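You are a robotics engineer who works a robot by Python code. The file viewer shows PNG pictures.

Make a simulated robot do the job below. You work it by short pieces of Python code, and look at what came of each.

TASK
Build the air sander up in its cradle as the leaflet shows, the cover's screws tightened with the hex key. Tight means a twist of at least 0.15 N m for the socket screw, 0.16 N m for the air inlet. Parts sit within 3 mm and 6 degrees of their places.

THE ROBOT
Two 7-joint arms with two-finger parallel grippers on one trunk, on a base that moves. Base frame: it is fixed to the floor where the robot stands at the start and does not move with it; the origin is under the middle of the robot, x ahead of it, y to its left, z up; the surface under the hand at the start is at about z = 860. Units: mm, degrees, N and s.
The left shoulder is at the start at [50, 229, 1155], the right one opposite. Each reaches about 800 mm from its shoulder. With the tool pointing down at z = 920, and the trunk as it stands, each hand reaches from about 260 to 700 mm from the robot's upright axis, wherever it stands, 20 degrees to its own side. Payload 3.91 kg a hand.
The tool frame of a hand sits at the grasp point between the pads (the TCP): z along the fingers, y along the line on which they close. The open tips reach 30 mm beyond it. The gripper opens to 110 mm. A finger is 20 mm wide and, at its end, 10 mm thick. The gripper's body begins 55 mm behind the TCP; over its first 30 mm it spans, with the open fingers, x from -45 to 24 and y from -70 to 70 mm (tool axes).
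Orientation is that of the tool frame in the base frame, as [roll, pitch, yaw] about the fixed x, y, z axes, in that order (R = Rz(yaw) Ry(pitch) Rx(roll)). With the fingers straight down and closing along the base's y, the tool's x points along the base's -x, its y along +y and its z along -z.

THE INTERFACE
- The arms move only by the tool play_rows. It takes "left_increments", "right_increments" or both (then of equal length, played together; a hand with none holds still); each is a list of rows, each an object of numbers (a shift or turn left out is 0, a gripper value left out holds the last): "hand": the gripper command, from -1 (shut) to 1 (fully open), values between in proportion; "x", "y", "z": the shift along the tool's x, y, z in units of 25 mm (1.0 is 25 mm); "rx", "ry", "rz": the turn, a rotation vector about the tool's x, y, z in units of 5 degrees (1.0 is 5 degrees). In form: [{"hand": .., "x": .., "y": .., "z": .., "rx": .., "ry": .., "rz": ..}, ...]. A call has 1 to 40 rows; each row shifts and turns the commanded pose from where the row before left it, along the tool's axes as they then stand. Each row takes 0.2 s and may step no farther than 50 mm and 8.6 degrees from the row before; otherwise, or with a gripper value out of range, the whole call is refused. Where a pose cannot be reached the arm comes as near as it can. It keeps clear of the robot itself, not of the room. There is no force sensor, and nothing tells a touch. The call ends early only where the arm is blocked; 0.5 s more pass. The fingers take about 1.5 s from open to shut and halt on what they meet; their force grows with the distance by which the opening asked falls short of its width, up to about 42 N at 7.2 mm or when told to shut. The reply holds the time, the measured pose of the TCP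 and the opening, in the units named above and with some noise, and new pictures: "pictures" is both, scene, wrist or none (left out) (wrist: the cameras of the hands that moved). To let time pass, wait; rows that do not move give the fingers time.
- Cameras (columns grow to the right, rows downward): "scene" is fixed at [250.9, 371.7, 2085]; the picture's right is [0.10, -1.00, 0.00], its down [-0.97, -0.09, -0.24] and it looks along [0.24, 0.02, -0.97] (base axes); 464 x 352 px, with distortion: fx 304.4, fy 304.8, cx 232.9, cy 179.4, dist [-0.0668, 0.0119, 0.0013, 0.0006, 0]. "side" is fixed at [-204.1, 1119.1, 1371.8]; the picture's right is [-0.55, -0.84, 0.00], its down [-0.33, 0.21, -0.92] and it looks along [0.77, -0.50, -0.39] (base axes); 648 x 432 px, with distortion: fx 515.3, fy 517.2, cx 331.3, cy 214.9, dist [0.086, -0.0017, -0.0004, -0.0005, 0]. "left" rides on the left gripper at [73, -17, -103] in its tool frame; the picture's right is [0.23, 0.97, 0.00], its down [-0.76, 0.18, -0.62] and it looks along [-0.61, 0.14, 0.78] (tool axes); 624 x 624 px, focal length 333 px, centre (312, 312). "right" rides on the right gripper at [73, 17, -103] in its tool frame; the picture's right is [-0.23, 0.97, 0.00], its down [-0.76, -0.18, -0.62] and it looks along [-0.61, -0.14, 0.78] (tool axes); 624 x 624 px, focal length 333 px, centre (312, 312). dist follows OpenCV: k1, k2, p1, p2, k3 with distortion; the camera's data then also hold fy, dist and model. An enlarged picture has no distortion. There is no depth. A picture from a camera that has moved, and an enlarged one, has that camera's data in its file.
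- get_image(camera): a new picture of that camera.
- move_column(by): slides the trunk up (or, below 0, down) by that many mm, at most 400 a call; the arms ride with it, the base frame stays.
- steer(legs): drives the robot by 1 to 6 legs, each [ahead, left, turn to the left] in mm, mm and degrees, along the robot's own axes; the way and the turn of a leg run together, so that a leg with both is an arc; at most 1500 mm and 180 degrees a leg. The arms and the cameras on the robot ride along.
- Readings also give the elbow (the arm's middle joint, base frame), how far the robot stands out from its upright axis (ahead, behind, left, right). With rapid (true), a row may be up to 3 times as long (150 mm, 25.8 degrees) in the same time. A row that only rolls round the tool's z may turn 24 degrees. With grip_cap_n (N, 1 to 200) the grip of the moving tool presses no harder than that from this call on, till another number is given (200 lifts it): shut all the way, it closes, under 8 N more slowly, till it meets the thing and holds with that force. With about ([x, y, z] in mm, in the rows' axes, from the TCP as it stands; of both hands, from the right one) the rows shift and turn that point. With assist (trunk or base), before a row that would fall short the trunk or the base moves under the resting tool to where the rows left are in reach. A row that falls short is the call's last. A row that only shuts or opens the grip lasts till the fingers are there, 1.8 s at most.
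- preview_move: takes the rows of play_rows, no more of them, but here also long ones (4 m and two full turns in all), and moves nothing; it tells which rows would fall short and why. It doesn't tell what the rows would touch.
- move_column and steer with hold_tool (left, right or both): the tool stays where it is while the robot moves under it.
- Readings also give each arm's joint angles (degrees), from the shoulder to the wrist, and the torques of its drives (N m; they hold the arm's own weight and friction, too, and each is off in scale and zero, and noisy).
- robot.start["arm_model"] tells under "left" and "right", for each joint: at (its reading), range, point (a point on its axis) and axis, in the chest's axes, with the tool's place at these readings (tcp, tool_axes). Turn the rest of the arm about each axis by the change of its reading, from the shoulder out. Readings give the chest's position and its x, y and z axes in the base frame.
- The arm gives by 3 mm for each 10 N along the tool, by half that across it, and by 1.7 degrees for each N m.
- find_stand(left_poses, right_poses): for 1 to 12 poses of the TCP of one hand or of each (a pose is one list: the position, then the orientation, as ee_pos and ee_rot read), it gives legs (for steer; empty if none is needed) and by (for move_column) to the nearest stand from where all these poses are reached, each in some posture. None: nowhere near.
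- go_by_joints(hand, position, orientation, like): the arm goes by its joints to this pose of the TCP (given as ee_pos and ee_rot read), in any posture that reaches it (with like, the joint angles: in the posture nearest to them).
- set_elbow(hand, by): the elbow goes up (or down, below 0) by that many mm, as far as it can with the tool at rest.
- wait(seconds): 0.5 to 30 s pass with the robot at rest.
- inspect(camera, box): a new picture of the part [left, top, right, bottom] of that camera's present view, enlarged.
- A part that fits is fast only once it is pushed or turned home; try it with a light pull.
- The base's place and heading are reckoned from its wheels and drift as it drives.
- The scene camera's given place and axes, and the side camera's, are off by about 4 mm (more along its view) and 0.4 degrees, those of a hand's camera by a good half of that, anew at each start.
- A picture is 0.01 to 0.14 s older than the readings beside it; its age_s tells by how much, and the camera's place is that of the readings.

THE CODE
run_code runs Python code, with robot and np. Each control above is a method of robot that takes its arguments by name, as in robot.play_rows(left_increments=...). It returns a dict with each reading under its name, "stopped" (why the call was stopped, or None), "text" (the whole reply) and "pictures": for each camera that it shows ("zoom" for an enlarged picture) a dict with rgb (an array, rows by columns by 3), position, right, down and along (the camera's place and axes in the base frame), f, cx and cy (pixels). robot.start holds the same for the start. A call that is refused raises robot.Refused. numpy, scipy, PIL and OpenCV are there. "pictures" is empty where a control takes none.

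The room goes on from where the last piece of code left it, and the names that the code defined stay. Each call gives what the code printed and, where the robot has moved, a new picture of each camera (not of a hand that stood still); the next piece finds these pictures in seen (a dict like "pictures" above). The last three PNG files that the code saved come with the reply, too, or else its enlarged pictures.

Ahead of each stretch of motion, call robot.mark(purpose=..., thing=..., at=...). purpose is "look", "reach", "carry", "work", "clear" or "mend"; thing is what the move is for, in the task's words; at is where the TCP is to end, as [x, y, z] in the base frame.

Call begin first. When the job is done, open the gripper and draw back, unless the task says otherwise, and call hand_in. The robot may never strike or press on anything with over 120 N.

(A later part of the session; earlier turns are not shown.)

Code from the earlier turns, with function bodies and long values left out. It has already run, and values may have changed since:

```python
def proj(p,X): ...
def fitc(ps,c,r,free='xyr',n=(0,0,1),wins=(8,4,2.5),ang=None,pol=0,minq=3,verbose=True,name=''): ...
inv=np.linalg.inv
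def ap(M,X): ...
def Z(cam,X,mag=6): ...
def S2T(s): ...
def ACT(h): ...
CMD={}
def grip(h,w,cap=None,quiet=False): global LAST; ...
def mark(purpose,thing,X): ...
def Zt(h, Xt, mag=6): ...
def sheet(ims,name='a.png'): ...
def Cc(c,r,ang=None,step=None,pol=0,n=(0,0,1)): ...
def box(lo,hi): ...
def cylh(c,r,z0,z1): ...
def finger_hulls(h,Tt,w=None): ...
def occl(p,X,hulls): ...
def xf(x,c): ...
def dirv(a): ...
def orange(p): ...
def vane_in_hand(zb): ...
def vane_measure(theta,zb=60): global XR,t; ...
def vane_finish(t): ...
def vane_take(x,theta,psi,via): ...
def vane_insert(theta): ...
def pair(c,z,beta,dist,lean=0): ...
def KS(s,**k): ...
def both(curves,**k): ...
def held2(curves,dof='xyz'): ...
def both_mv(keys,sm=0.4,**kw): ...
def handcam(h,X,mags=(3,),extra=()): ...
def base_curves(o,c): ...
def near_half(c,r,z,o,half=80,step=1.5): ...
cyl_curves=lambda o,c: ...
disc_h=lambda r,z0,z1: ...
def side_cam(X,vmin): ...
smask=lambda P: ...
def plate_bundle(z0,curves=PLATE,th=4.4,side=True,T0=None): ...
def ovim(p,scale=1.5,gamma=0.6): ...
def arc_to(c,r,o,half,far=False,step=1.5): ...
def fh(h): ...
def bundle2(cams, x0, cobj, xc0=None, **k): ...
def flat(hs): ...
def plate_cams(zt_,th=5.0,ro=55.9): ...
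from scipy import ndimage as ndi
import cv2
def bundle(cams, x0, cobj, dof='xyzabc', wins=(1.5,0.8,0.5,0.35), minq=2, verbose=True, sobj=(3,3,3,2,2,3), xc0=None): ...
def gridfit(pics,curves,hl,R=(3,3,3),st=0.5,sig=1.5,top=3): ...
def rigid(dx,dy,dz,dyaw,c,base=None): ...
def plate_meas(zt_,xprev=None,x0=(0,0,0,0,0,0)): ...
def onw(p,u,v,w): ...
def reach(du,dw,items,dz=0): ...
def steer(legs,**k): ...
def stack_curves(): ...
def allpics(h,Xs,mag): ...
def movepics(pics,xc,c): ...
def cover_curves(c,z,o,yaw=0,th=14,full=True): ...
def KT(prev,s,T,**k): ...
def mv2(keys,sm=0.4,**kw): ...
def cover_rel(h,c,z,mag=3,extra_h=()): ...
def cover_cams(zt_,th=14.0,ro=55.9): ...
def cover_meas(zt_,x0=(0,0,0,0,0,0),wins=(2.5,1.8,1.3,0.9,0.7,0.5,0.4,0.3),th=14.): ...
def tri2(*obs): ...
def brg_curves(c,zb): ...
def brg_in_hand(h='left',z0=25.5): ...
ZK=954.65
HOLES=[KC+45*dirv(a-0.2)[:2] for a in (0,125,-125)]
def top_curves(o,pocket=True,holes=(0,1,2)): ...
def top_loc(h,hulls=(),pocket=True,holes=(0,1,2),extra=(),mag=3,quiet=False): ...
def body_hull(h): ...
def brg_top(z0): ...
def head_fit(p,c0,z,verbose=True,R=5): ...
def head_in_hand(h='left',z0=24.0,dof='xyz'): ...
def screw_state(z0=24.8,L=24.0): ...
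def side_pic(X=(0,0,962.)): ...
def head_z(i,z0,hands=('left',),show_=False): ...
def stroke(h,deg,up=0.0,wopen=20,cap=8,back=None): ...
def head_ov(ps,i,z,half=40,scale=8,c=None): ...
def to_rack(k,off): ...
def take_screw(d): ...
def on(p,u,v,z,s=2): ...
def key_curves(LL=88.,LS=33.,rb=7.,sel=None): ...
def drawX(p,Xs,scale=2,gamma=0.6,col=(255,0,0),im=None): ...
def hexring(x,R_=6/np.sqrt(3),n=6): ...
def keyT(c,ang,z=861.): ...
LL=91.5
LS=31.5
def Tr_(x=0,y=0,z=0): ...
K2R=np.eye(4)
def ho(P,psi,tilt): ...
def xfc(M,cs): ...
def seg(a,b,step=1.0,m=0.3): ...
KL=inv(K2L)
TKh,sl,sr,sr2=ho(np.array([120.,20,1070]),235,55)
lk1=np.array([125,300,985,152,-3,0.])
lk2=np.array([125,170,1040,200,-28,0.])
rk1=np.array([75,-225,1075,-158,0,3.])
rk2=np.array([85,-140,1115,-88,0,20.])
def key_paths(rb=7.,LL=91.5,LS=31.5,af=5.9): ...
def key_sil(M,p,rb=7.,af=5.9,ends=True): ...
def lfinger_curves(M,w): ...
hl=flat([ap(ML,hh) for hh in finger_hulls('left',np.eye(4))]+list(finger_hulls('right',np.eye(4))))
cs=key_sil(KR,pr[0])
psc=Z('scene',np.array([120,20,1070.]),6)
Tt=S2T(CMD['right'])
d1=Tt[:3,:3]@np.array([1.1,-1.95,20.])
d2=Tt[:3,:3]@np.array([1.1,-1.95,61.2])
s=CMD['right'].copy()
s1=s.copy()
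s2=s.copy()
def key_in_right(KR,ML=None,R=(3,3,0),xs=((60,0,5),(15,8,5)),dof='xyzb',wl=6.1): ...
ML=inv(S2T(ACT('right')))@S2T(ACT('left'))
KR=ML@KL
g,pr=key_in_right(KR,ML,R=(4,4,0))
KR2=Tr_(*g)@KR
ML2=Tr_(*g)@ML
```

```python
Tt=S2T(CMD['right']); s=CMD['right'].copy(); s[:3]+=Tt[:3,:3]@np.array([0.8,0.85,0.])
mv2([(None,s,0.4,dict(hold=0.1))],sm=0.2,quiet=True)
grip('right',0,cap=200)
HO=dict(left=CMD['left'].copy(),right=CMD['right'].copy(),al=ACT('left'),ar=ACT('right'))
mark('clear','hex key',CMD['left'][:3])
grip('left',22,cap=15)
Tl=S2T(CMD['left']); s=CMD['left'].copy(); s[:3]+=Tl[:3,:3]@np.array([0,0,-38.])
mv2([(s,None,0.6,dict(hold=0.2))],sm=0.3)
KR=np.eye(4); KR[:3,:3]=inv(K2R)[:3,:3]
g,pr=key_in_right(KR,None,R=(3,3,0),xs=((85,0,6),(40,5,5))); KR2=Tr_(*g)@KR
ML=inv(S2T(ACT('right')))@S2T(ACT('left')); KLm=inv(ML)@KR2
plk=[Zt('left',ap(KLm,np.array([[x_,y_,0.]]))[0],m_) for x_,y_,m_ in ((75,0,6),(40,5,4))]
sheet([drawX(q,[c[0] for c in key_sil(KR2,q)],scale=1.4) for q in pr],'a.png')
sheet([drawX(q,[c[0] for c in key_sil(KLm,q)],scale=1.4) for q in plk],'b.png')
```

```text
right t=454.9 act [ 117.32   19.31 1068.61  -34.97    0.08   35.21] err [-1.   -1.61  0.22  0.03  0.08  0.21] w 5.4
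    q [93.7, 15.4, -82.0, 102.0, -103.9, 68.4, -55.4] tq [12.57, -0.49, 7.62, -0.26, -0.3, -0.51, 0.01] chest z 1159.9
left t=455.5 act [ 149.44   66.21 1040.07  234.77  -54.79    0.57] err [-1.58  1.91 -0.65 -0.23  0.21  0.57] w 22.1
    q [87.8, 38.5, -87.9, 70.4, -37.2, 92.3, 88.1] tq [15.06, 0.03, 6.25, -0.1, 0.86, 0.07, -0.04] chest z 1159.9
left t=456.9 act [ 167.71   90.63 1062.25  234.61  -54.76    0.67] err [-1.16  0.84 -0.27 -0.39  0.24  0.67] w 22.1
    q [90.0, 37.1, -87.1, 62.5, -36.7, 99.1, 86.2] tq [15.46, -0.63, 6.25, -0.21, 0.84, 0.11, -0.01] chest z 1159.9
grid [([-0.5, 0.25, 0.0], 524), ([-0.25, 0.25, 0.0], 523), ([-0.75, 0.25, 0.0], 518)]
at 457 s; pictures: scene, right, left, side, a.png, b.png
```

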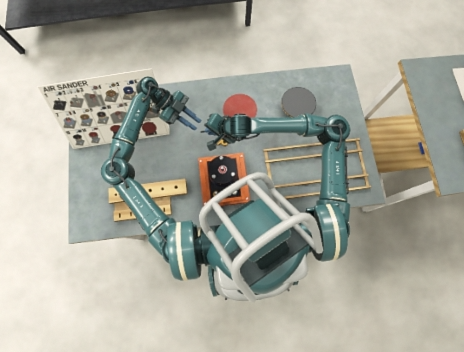

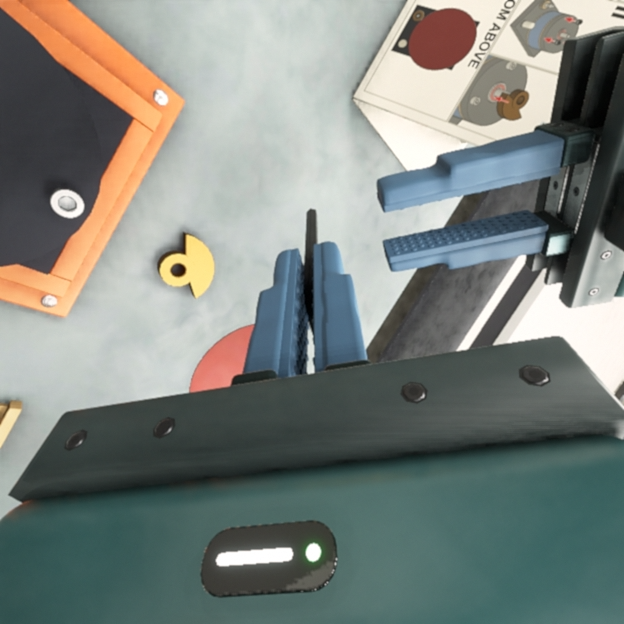

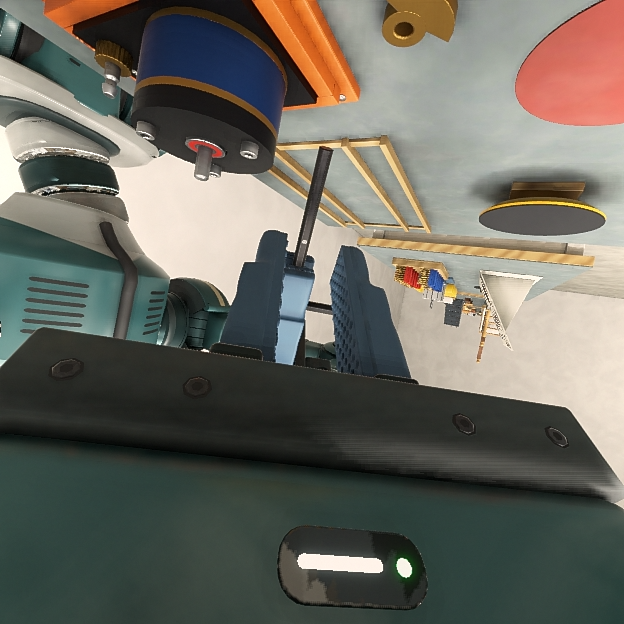

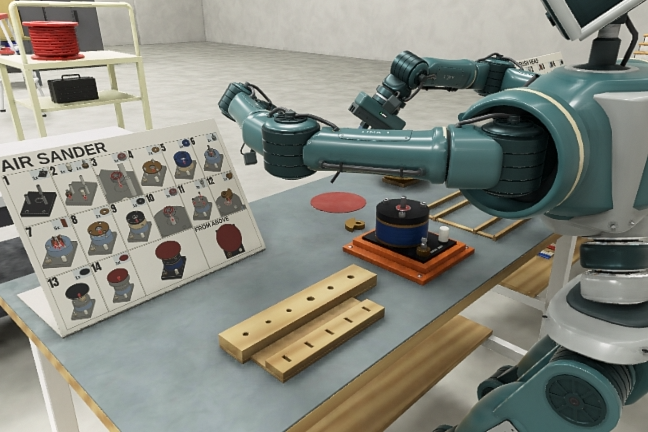

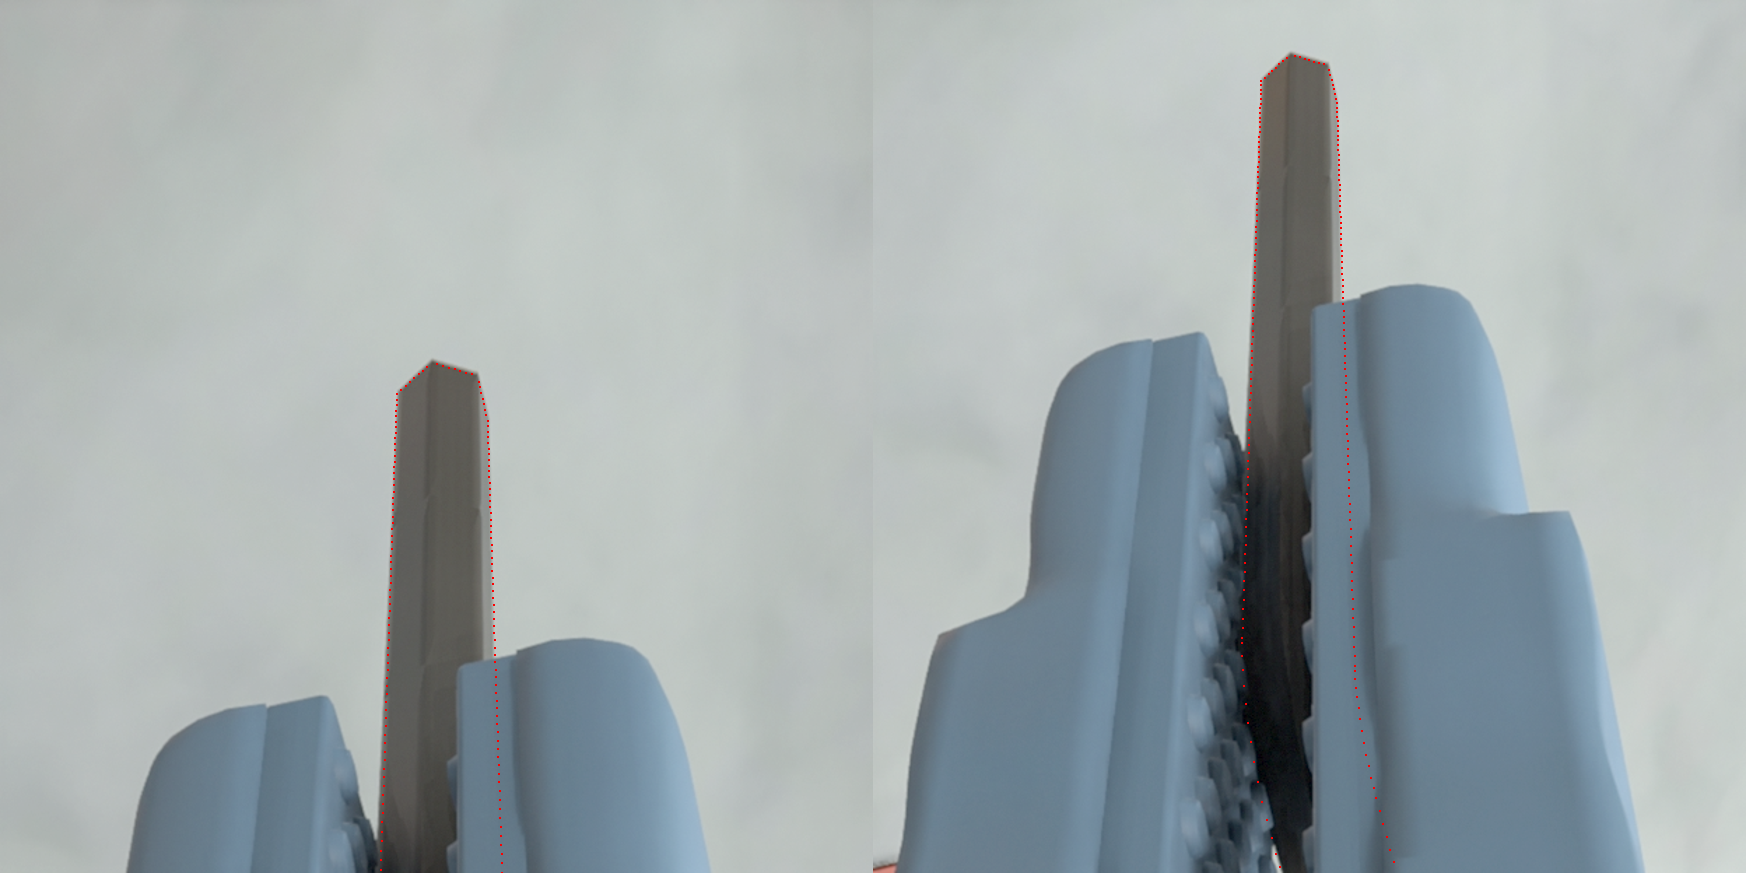

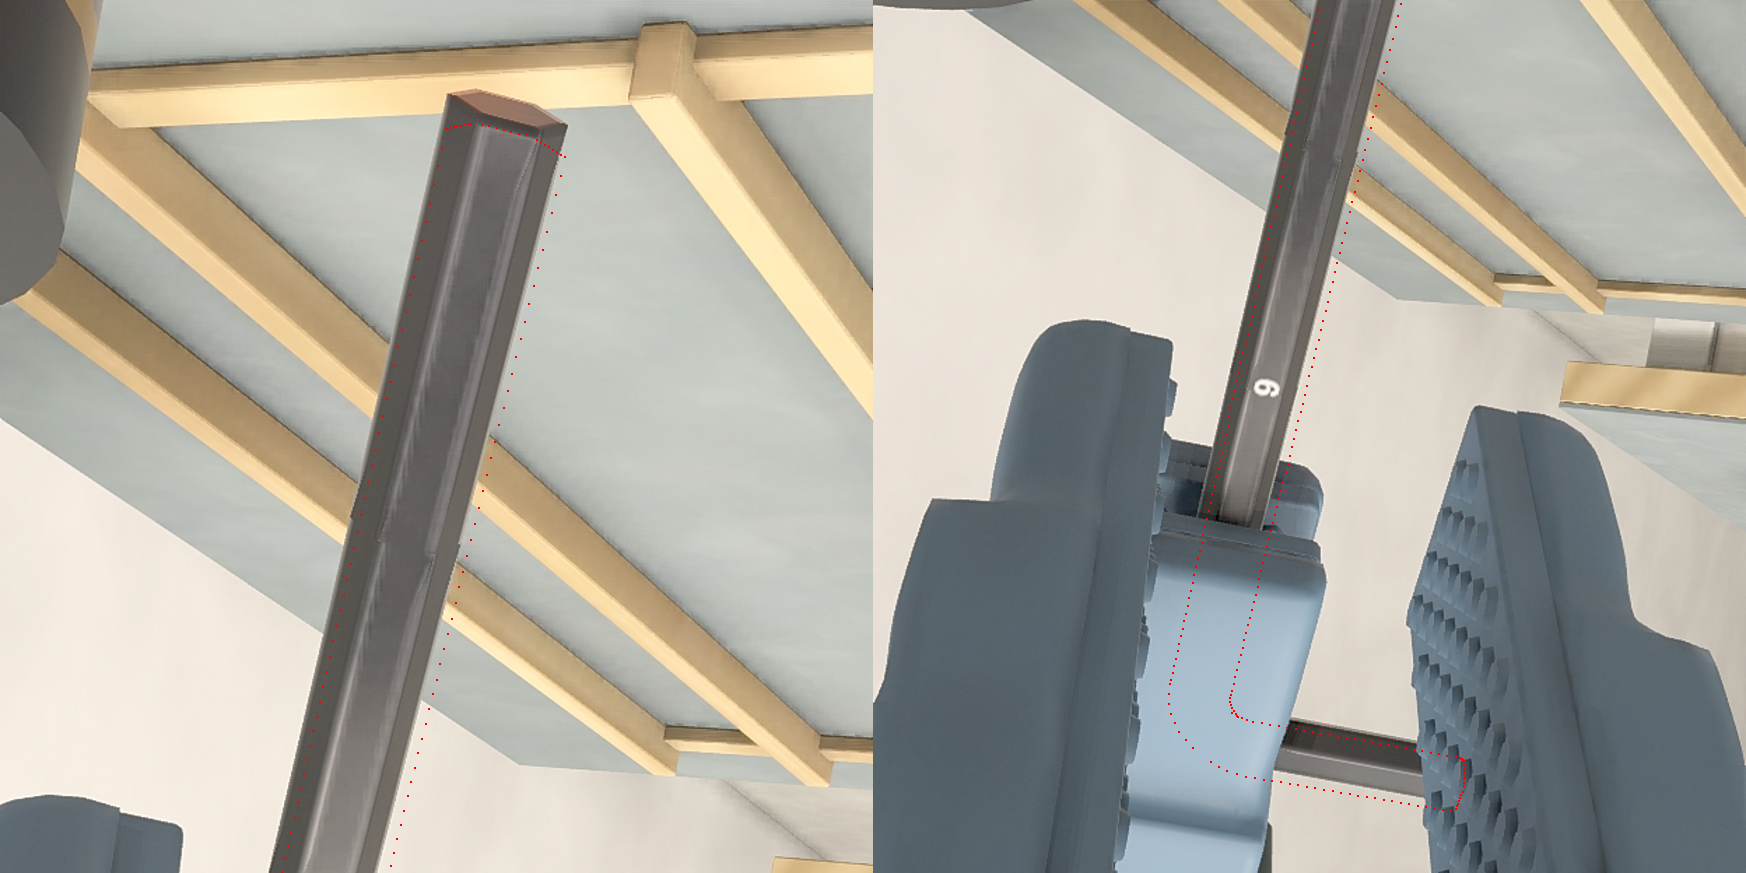

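```python
def rfinger_curves(M,w):
    y=w/2+0.8; cs=[]
    for s_ in (-1,1): cs+=[seg((-9,s_*y,30),(9,s_*y,30),step=0.5),seg((-9,s_*(y+3),30),(9,s_*(y+3),30),step=0.5),seg((-10,s_*y,0),(-10,s_*y,29)),seg((10,s_*y,0),(10,s_*y,29))]
    return xfc(M,cs)
hl=flat(list(finger_hulls('left',np.eye(4)))+[ap(inv(ML),hh) for hh in finger_hulls('right',np.eye(4))])
g2=gridfit(plk,key_sil(KLm,plk[0]),hl,R=(3,2,2),st=0.25,top=3)
q=Zt('left',ap(KLm,np.array([[30,0,0.]]))[0],6)
im=drawX(q,[c[0] for c in key_sil(Tr_(*g2)@KLm,q)]+[c[0] for c in rfinger_curves(Tr_(*g2)@inv(ML),5.4)],scale=1.6,gamma=0.5)
def socket_curves(c,z,th0,af=6.1,rc=3.77,sl=0.6):
    cs=[]
    for k in range(6):
        a=np.radians(np.linspace(-27,27,13)); r_=af/2/np.cos(a); A=a+np.radians(th0+30+60*k)
        P=np.stack([c[0]+r_*np.cos(A),c[1]+r_*np.sin(A),z-(rc-r_)*sl],1); T_=np.gradient(P,axis=0); T_/=np.linalg.norm(T_,axis=1)[:,None]; cs.append((P,T_,0))
    return cs
def energy(p,cs,sig=0.8,mask=None):
    if 'gx' not in p:
        a=cv2.GaussianBlur(np.sqrt(p['rgb'].astype(np.float32)),(0,0),sig); p['gx']=cv2.Sobel(a,cv2.CV_32F,1,0); p['gy']=cv2.Sobel(a,cv2.CV_32F,0,1)
    X=np.concatenate([c[0] for c in cs]); T_=np.concatenate([c[1] for c in cs]); P=proj(p,X); t=proj(p,X+0.01*T_)-P; t/=np.linalg.norm(t,axis=1)[:,None]
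    gx=np.stack([ndi.map_coordinates(p['gx'][...,k],[P[:,1],P[:,0]],order=1) for k in range(3)],1); gy=np.stack([ndi.map_coordinates(p['gy'][...,k],[P[:,1],P[:,0]],order=1) for k in range(3)],1)
    g=np.linalg.norm(gx*t[:,1:2]-gy*t[:,0:1],axis=1); return np.sqrt(g).mean()
def socket_fit(p,i,z,R=3,c0=None):
    c0=HOLES[i] if c0 is None else c0
    cs=[Cc((*c0,z),3.77,step=6),Cc((*c0,z-0.3),6.4,step=6)]
    g=gridfit([p],cs,[],R=(R,R,0),st=0.2,sig=1.0,top=1); c=c0+g[:2]
    r1=fitc([p],np.array([*c,z]),3.77,free='xyr',wins=(3,2),verbose=True); c=r1[0][:2]
    ths=np.arange(0,60,1.0); E=np.array([max(energy(p,socket_curves(c,z,th,af=af)) for af in (6.0,6.2)) for th in ths]); th=ths[E.argmax()]
    print('screw',i,'c',c.round(2),'vertex dir',th,'E',E.max().round(2),E.min().round(2))
    u,v=proj(p,np.array([[*c,z]]))[0]; s_=p['f']/np.linalg.norm(np.array([*c,z])-p['position']); hw=int(9*s_); sc=int(max(2,round(300/hw)))
    im=drawX(p,[cc[0] for cc in socket_curves(c,z,th)],scale=sc,gamma=1.0).crop((int((u-hw)*sc),int((v-hw)*sc),int((u+hw)*sc),int((v+hw)*sc)))
    return c,th,im
pF=Z('right',np.array([*HOLES[0],963.5]),6); cF,thF,imF=socket_fit(pF,0,963.45)
sheet([im,imF],'a.png')
pL_=Z('left',np.array([0,0,962.]),5); ovim(pL_,2,0.6).save('b.png')
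```

```text
grid [([1.5, -0.5, 0.5], 516), ([1.5, -0.5, 0.25], 514), ([1.75, -0.5, 0.0], 513)]
grid [([1.8000000000000043, -1.9999999999999991, 0.0], 293)]
 c [ 46.88  -1.99 963.45] dia 7.51 n 120 med 0.12 in 1.00
screw 0 c [46.88 -1.99] vertex dir 56.0 E 2.79 1.55
at 457 s; pictures: a.png, b.png
```

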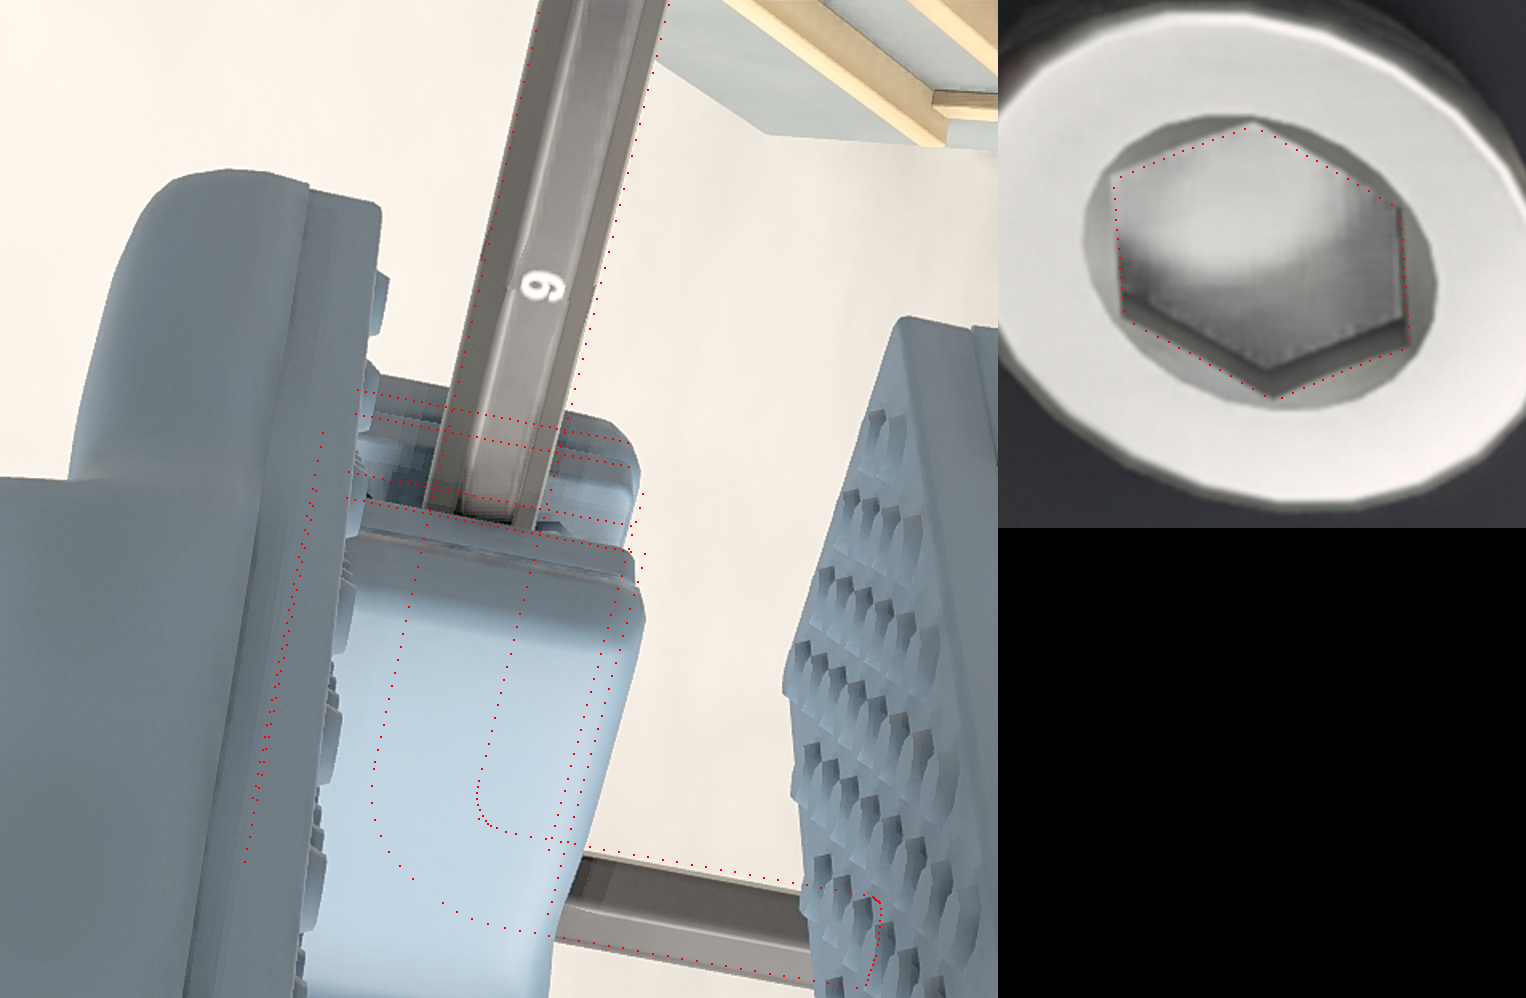

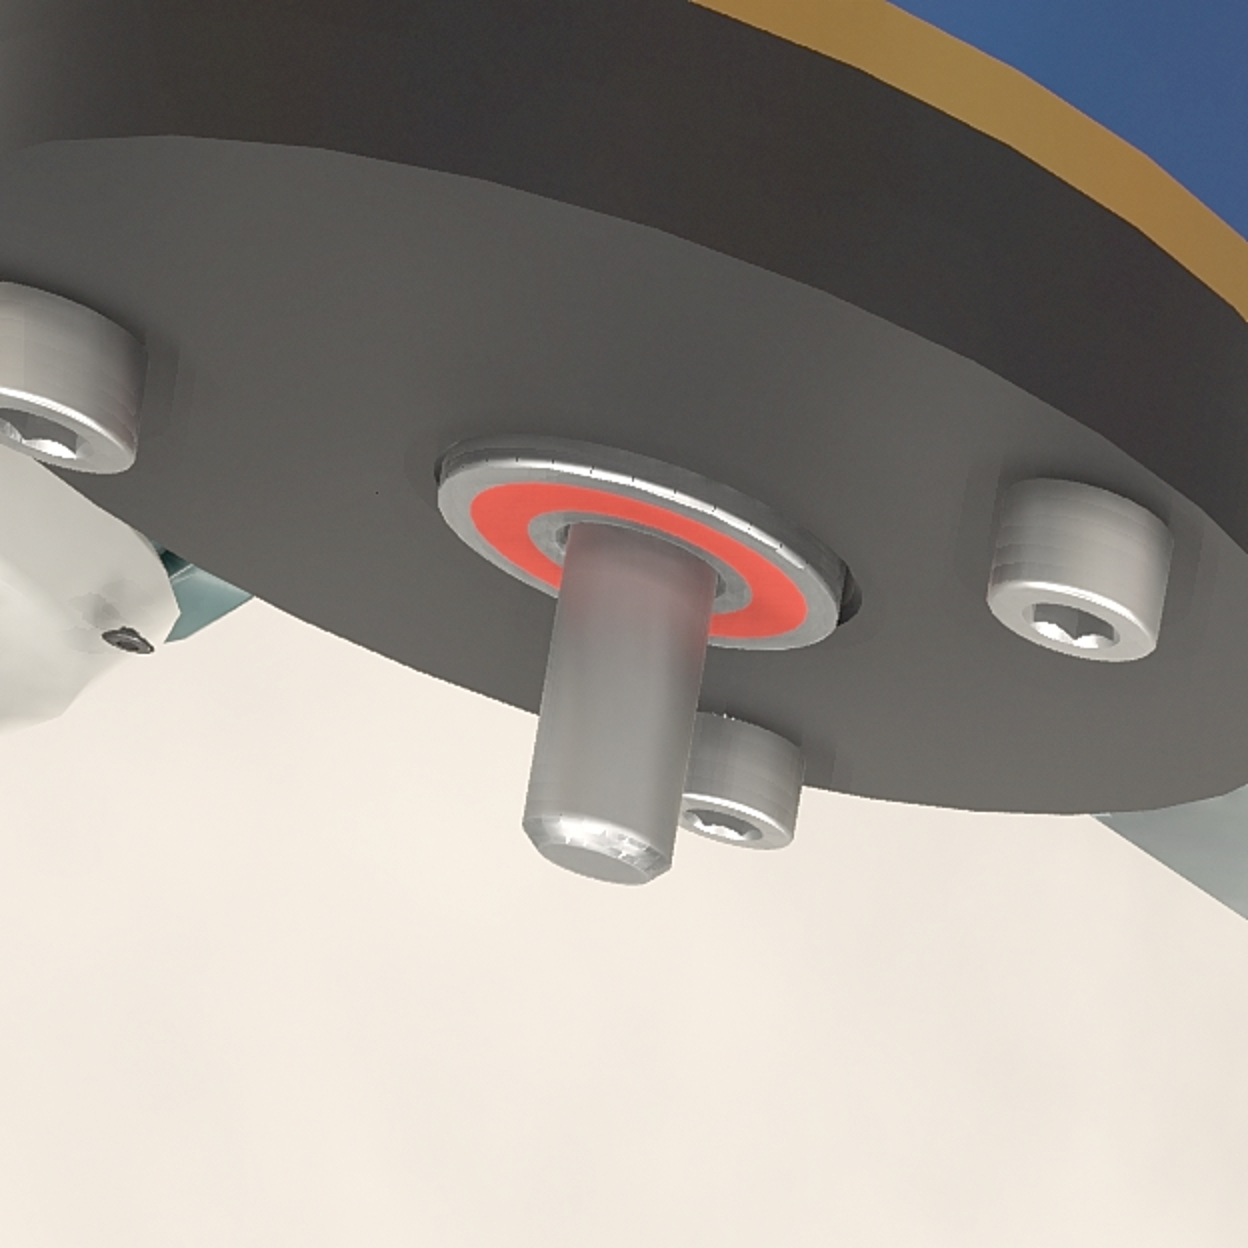

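```python
TIP=np.array([-1.1,0.25,93.5])
def tipS(X,psi):
    s=np.array([0,0,0,psi,0,0.]); s[:3]=np.array(X,float)-S2T(s)[:3,:3]@TIP; return s
ZH=963.45
offR=np.array([0.3,0.6])
sF=tipS([*(HOLES[0]+offR),ZH+4],56.); sF2=sF.copy(); sF2[2]+=12
mark('carry','hex key',sF[:3])
mv2([(None,np.array([80,0,1088,8,0,14.]),1.3),(None,sF2,1.3),(None,sF,0.5,dict(hold=0.6))],sm=0.4)
def keyW(X,psi):
    # key frame for a vertical key with its tip at X
    M=S2T(np.array([0,0,0,psi,0,0.]))@inv(K2R); M[:3,3]=np.array(X)-M[:3,0]*LL; return M
def key_meas(i,zh,tip0,psi,R=(3,3,2),hide=None,cams_=('right','left','side')):
    cams=[]; xc0=[]; c=np.array([*HOLES[i],zh]); MK=keyW(tip0,psi)
    hk=ap(MK,box((10,-3.6,-3.2),(LL,3.6,3.2))); head=cylh(HOLES[i],6.0,ZK,zh-0.2); shaft=cylh((0,0),6.5,955,982.5)
    for cam in cams_:
        if cam=='side': p=side_pic((*HOLES[i],zh+8))
        else: p=Z(cam,np.array([*HOLES[i],zh+6]),6)
        o=p['position']; st=[Cc((*HOLES[i],zh),3.77,step=6),Cc((*HOLES[i],zh-0.3),6.4,step=4)]
        if cam!='right':
            for k in (-1,1):
                a=np.degrees(np.arctan2(o[1]-c[1],o[0]-c[0]))+k*89; q=HOLES[i]+6.48*dirv(a)[:2]; st.append(seg((*q,zh-7.5),(*q,zh-0.8),step=0.4))
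            st.append(arc_to((*HOLES[i],zh-8),6.45,o,75,step=4))
        mo=[(X_[m],T_[m],0) for X_,T_,_ in key_sil(MK,p)[:3] for m in [(X_[:,2]<tip0[2]+45)&(X_[:,2]>(hide if hide else -1))] if m.sum()>2]
        hs=[hk]+([shaft] if cam!='right' else [])
        if cam=='right': hs+=fh('right')
        hs=flat(hs); hm=flat(([shaft] if cam!='right' else fh('right')))
        g=gridfit([p],st,[shaft] if cam!='right' else flat(fh('right')),R=(3.5,3.5,0) if cam=='right' else ((2.5,2.5,2.5) if cam=='left' else (0.5,0.5,0.5)),st=0.25,top=1,sig=1.0)
        cams.append(dict(pics=[p],static=st,moving=mo,hs=[Tr_(*g)[:3,3]+hh if hh is hk else hh for hh in hs],hm=hm,sig=(3,3,1.5 if cam!='right' else 0.8,0.05,0.05,0.05) if cam!='side' else (0.4,0.4,0.4,0.02,0.02,0.02),c=c)); xc0.append(np.r_[g,0,0,0])
    # coarse search of the key, all cameras together
    G=np.array(np.meshgrid(*[np.arange(-r,r+1e-6,0.25) for r in R],indexing='ij')).reshape(3,-1).T; sc=np.zeros(len(G))
    for cm,xc in zip(cams,xc0):
        p=cm['pics'][0]; energy(p,cm['moving'],sig=1.2)
        for ci,(X_,T_,_) in enumerate(cm['moving']):
            ok=~occl(p,X_+xc[:3],cm['hm']) if cm['hm'] else np.ones(len(X_),bool)
            X_,T_=X_[ok][::2],T_[ok][::2]
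            if len(X_)<2: continue
            P0=proj(p,X_); t=proj(p,X_+0.01*T_)-P0; t/=np.linalg.norm(t,axis=1)[:,None]
            P=proj(p,(G[:,None]+X_[None]+xc[:3]).reshape(-1,3)).reshape(len(G),-1,2); H,W=p['gx'].shape[:2]
            u=np.clip(np.round(P[...,0]).astype(int),0,W-1); v=np.clip(np.round(P[...,1]).astype(int),0,H-1)
            sc+=np.sqrt(np.minimum(np.linalg.norm(p['gx'][v,u]*t[None,:,1:2]-p['gy'][v,u]*t[None,:,0:1],axis=-1),8)).mean(1)
    g=G[sc.argmax()]; print('key grid',g)
    x,obs=bundle(cams,np.r_[g,0,0,0],np.array(tip0,float),dof='xyzab',wins=(0.5,0.35,0.25),xc0=xc0,minq=1.2,sobj=(3,3,3,0.3,0.3,1))
    tip=np.array(tip0)+x[-6:-3]; print('tip - socket',(tip-c).round(2))
    ims=[]
    for cm in cams:
        p=cm['pics'][0]; u,v=proj(p,np.array([c+[0,0,3]]))[0]; s_=p['f']/((c-p['position'])@p['along']); hw=16*s_; sc_=320/hw
        ims.append(ovim(p,sc_,0.6).crop((int((u-hw)*sc_),int((v-hw)*sc_),int((u+hw)*sc_),int((v+hw)*sc_))))
    sheet(ims,'a.png'); return tip-c,cams
dtip,cams=key_meas(0,ZH,np.array([*HOLES[0],ZH+4]),56.)
```

```text
right t=460.8 act [  45.23   -0.61 1060.88   55.94    0.06   -0.19] err [ 0.33 -0.2  -0.07 -0.06  0.06 -0.19] w 5.4
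    q [98.1, 2.8, -81.8, 91.4, -81.7, 98.5, -146.0] tq [12.18, -0.31, 6.9, -1.24, -0.03, 0.02, 0.05] chest z 1159.9
grid [([1.5, -1.0, 0.0], 304)]
grid [([1.25, -1.0, -0.25], 498)]
grid [([0.25, 0.0, -0.5], 481)]
key grid [-0.75  1.    1.  ]
cam 0 [ 1.64 -0.76 -0.15  0.01  0.01  0.  ] S0:24(0.09/0.10) S1:61(-0.07/0.07) M0:33(-0.01/0.01) M1:42(0.03/0.03) M2:19(-0.05/0.05)
cam 1 [ 2.38  0.27  0.42 -0.01 -0.    0.  ] S0:58(-0.02/0.03) S1:78(0.10/0.10) S2:16(-0.04/0.04) S3:11(0.01/0.01) S4:38(-0.00/0.01) M0:36(-0.00/0.01) M1:41(0.01/0.02) M2:20(-0.03/0.04)
cam 2 [ 0.02  0.12 -0.23  0.   -0.    0.  ] S0:33(-0.01/0.09) S1:73(0.12/0.18) S2:14(-0.03/0.04) S3:14(0.02/0.05) S4:37(-0.00/0.01) M0:42(0.06/0.06) M1:43(-0.16/0.22) M2:21(0.04/0.04)
obj [-0.86  0.84  0.95  0.16 -0.14  0.  ] sd [0.07 0.07 0.07 0.18 0.18]
tip - socket [-0.86  0.84  4.95]
at 461 s; pictures: scene, right, side, a.png
```

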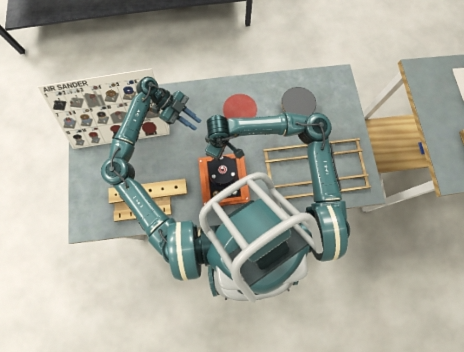

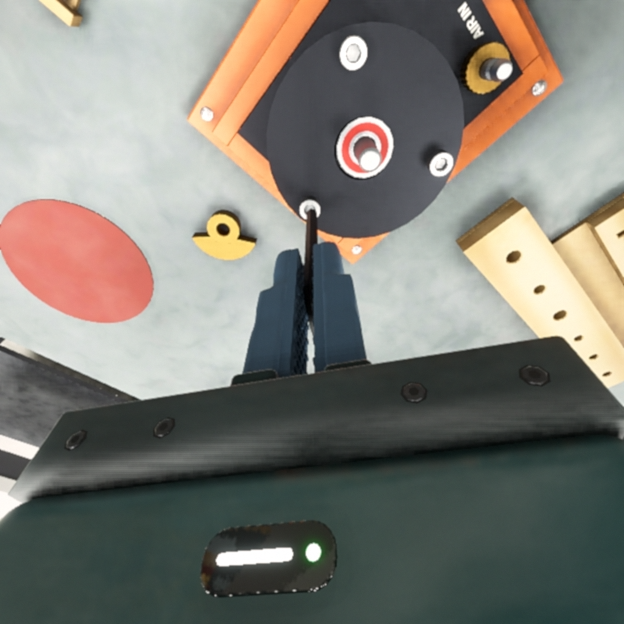

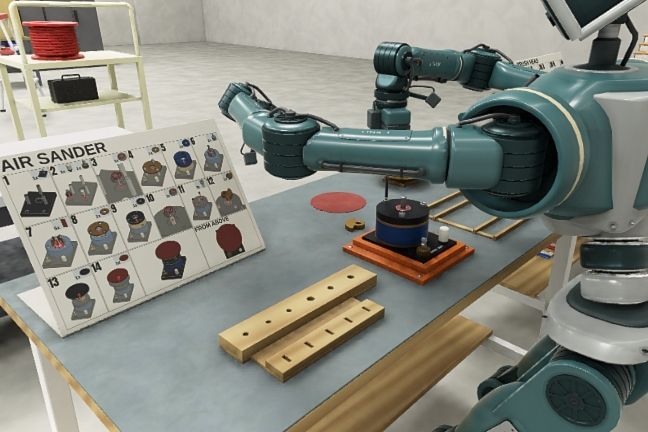

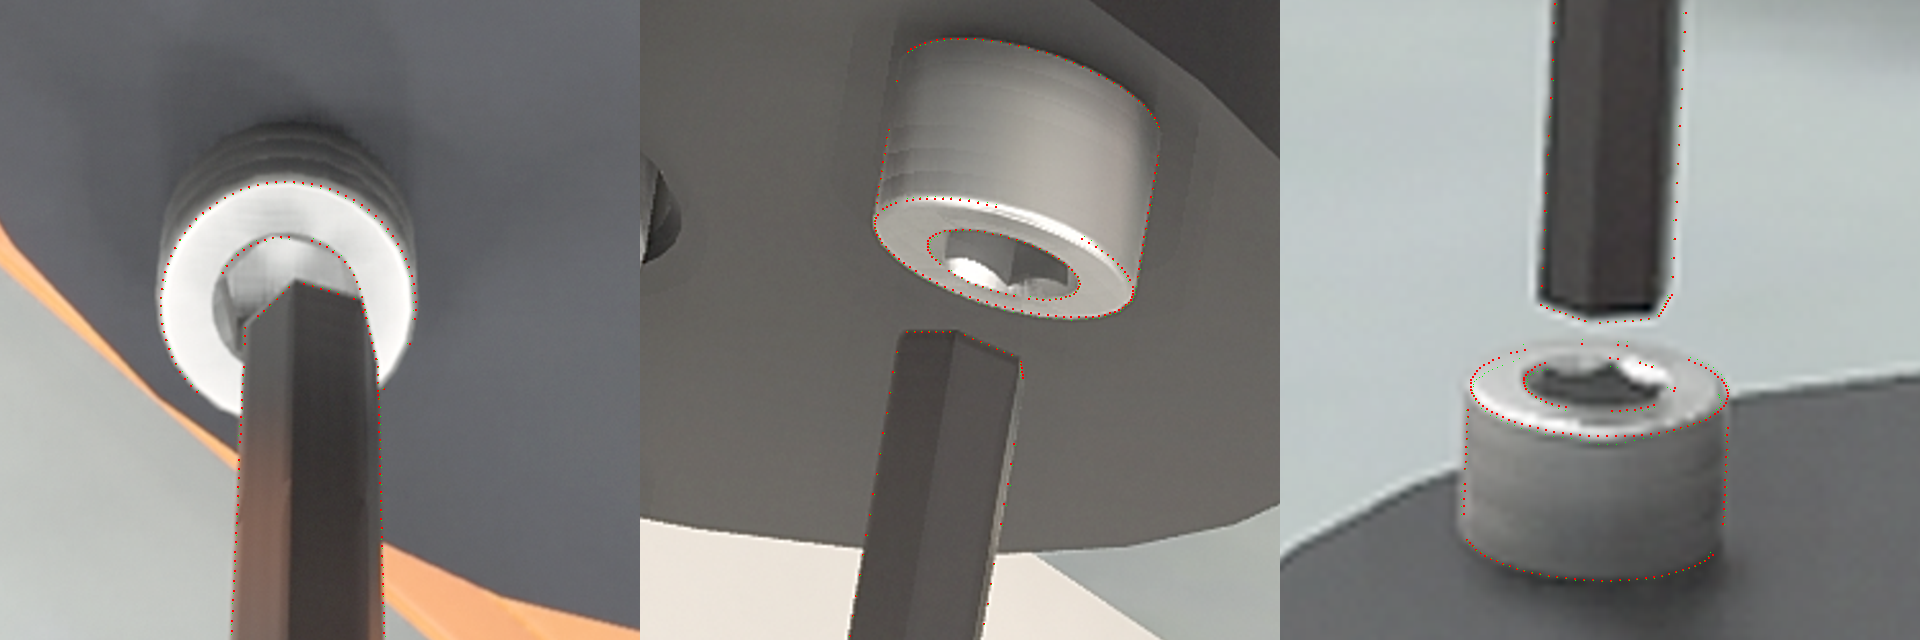

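```python
SOCK={0:56.}; ims=[]
for i in (1,2):
    c_,th_,im_=socket_fit(Z('right',np.array([*HOLES[i],963.5]),6),i,963.45); SOCK[i]=th_; ims.append(im_)
sheet(ims,'b.png')
s=CMD['right'].copy(); s[:3]+=[0.86,-0.84,-3.8]
mv2([(None,s,0.7,dict(hold=0.4))],sm=0.3)
dtip,cams=key_meas(0,ZH,np.array([*HOLES[0],ZH+1.2]),56.,R=(1.5,1.5,1.5))
```

```text
grid [([1.600000000000004, -1.3999999999999986, 0.0], 288)]
 c [-24.1   35.93 963.45] dia 7.46 n 118 med 0.14 in 0.99
screw 1 c [-24.1   35.93] vertex dir 17.0 E 2.63 1.87
grid [([1.8000000000000043, -0.9999999999999982, 0.0], 265)]
 c [-24.12 -37.61 963.45] dia 7.50 n 120 med 0.11 in 1.00
screw 2 c [-24.12 -37.61] vertex dir 15.0 E 2.5 1.43
right t=461.8 act [  45.44   -3.27 1057.11   56.04    0.12   -0.22] err [-0.32 -2.02 -0.04  0.04  0.12 -0.22] w 5.4
    q [97.7, 3.0, -82.1, 91.9, -82.1, 98.1, -145.9] tq [12.08, -0.01, 7.24, -0.76, -0.07, -0.05, 0.02] chest z 1159.9
grid [([1.75, -2.5, 0.0], 309)]
grid [([2.25, 0.25, 0.25], 455)]
grid [([0.25, 0.0, -0.25], 456)]
key grid [-0.75 -0.25 -0.75]
cam 0 [ 2.16 -2.26 -0.21  0.01  0.01  0.  ] S0:14(0.11/0.11) S1:67(-0.07/0.07) M0:34(-0.03/0.03) M1:39(0.03/0.03) M2:15(-0.03/0.05)
cam 1 [ 2.39  0.23  0.41 -0.01 -0.01  0.  ] S0:35(0.00/0.02) S1:57(0.08/0.09) S2:16(-0.03/0.03) S3:10(0.00/0.02) S4:38(-0.01/0.01) M0:38(-0.00/0.01) M1:45(0.01/0.02) M2:20(0.01/0.02)
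cam 2 [ 0.03  0.11 -0.24 -0.   -0.    0.  ] S0:31(-0.05/0.09) S1:67(0.12/0.16) S2:14(-0.03/0.04) S3:14(0.02/0.05) S4:37(-0.02/0.02) M0:44(0.09/0.09) M1:44(-0.11/0.11) M2:14(0.00/0.15)
obj [-0.95 -0.21 -0.82  0.11 -0.14  0.  ] sd [0.07 0.07 0.09 0.18 0.18]
tip - socket [-0.95 -0.21  0.38]
at 462 s; pictures: scene, right, side, b.png, a.png
```

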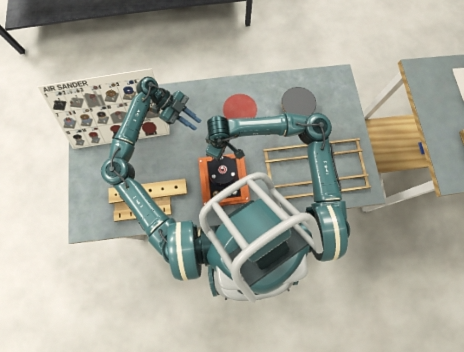

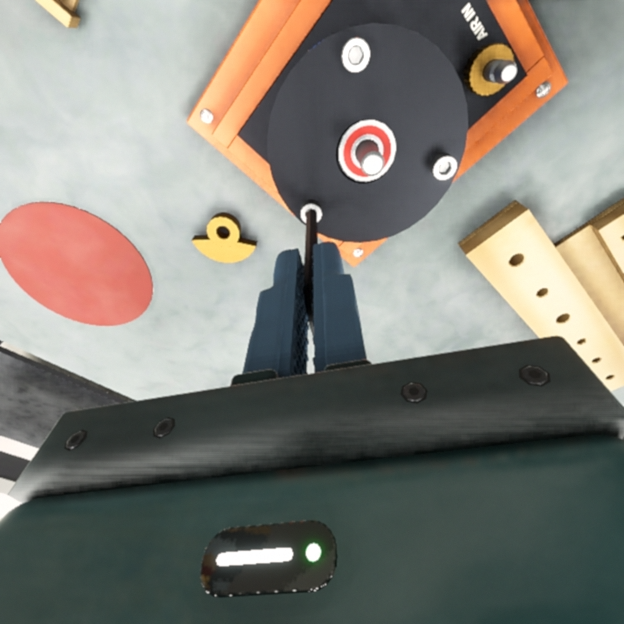

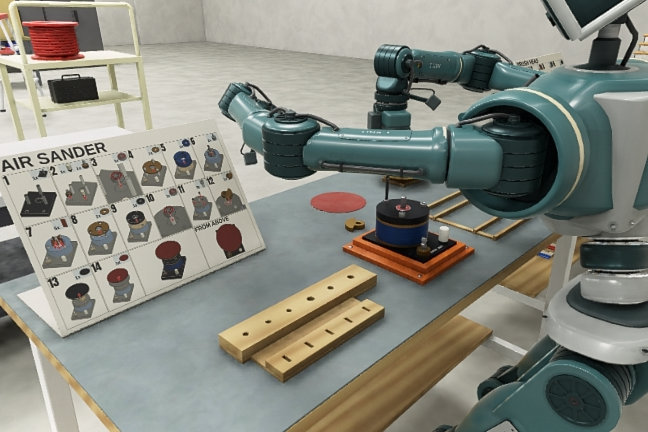

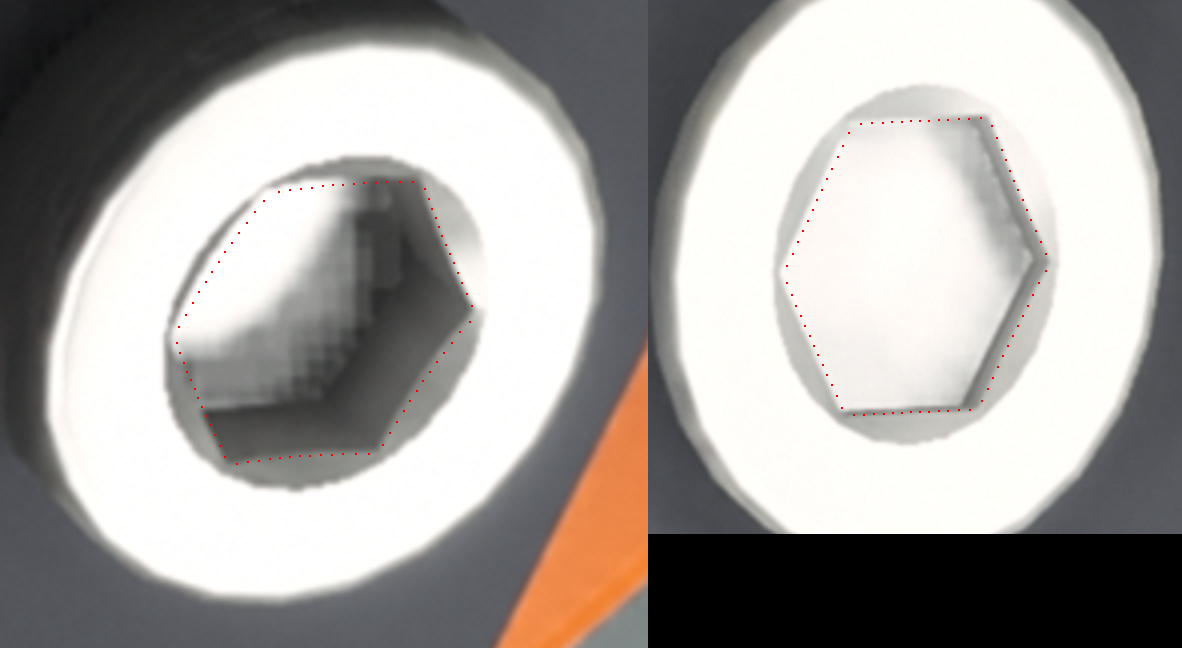

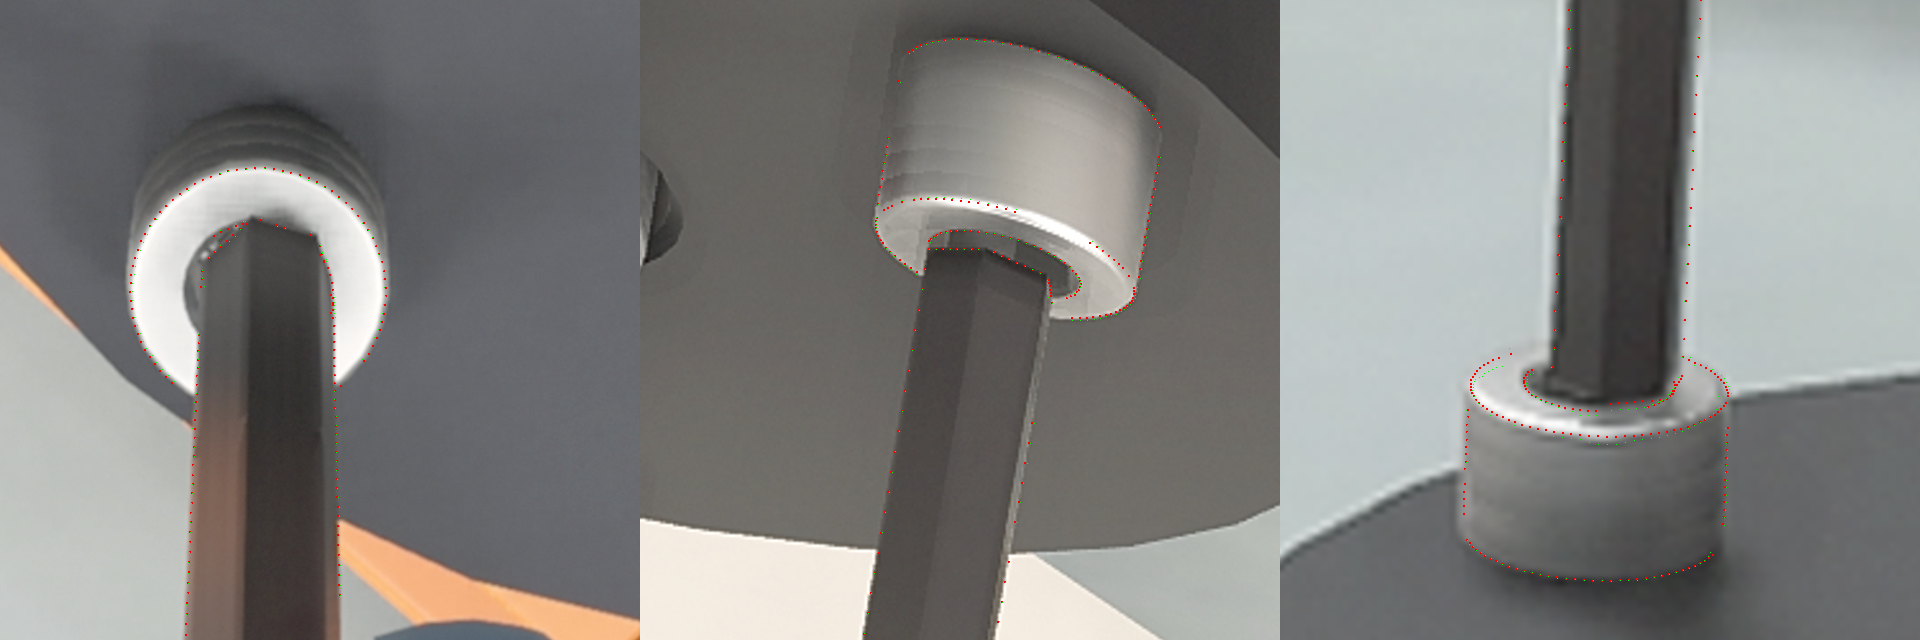

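```python
s=CMD['right'].copy(); s[:3]+=[0.95,0.22,0.1]
mv2([(None,s,0.5,dict(hold=0.4))],sm=0.2)
dtip,cams=key_meas(0,ZH,np.array([*HOLES[0],ZH+0.6]),56.,R=(1.5,1.5,1.5))
```

```text
right t=462.7 act [  46.04   -0.23 1057.05   56.      0.1    -0.24] err [-0.67  0.8  -0.2  -0.    0.1  -0.24] w 5.4
    q [97.7, 2.8, -82.2, 91.4, -82.2, 98.1, -146.2] tq [12.1, -0.24, 6.86, -0.91, -0.12, -0.03, -0.03] chest z 1159.9
grid [([1.25, -1.0, 0.0], 310)]
grid [([1.0, -1.25, -0.5], 450)]
grid [([0.0, 0.5, 0.0], 446)]
key grid [ 0.25  1.25 -0.25]
cam 0 [ 1.54 -0.74 -0.1   0.    0.    0.  ] S0:13(0.06/0.06) S1:61(-0.05/0.05) M0:34(-0.03/0.03) M1:42(0.03/0.03) M2:18(-0.05/0.08)
cam 1 [ 2.46  0.33  0.38 -0.01 -0.    0.  ] S0:33(-0.01/0.04) S1:60(0.07/0.08) S2:16(-0.03/0.03) S3:10(0.00/0.02) S4:38(0.00/0.01) M0:39(-0.00/0.01) M1:45(0.01/0.02) M2:17(0.02/0.05)
cam 2 [ 0.04  0.13 -0.24 -0.   -0.    0.  ] S0:14(0.06/0.08) S1:65(0.13/0.18) S2:14(-0.01/0.06) S3:14(0.05/0.08) S4:37(-0.01/0.02) M0:45(0.08/0.08) M1:45(-0.11/0.11) M2:12(0.01/0.31)
obj [ 0.24  1.27 -0.29  0.08 -0.09  0.  ] sd [0.07 0.08 0.1  0.18 0.17]
tip - socket [0.24 1.27 0.31]
at 463 s; pictures: scene, side, a.png
```

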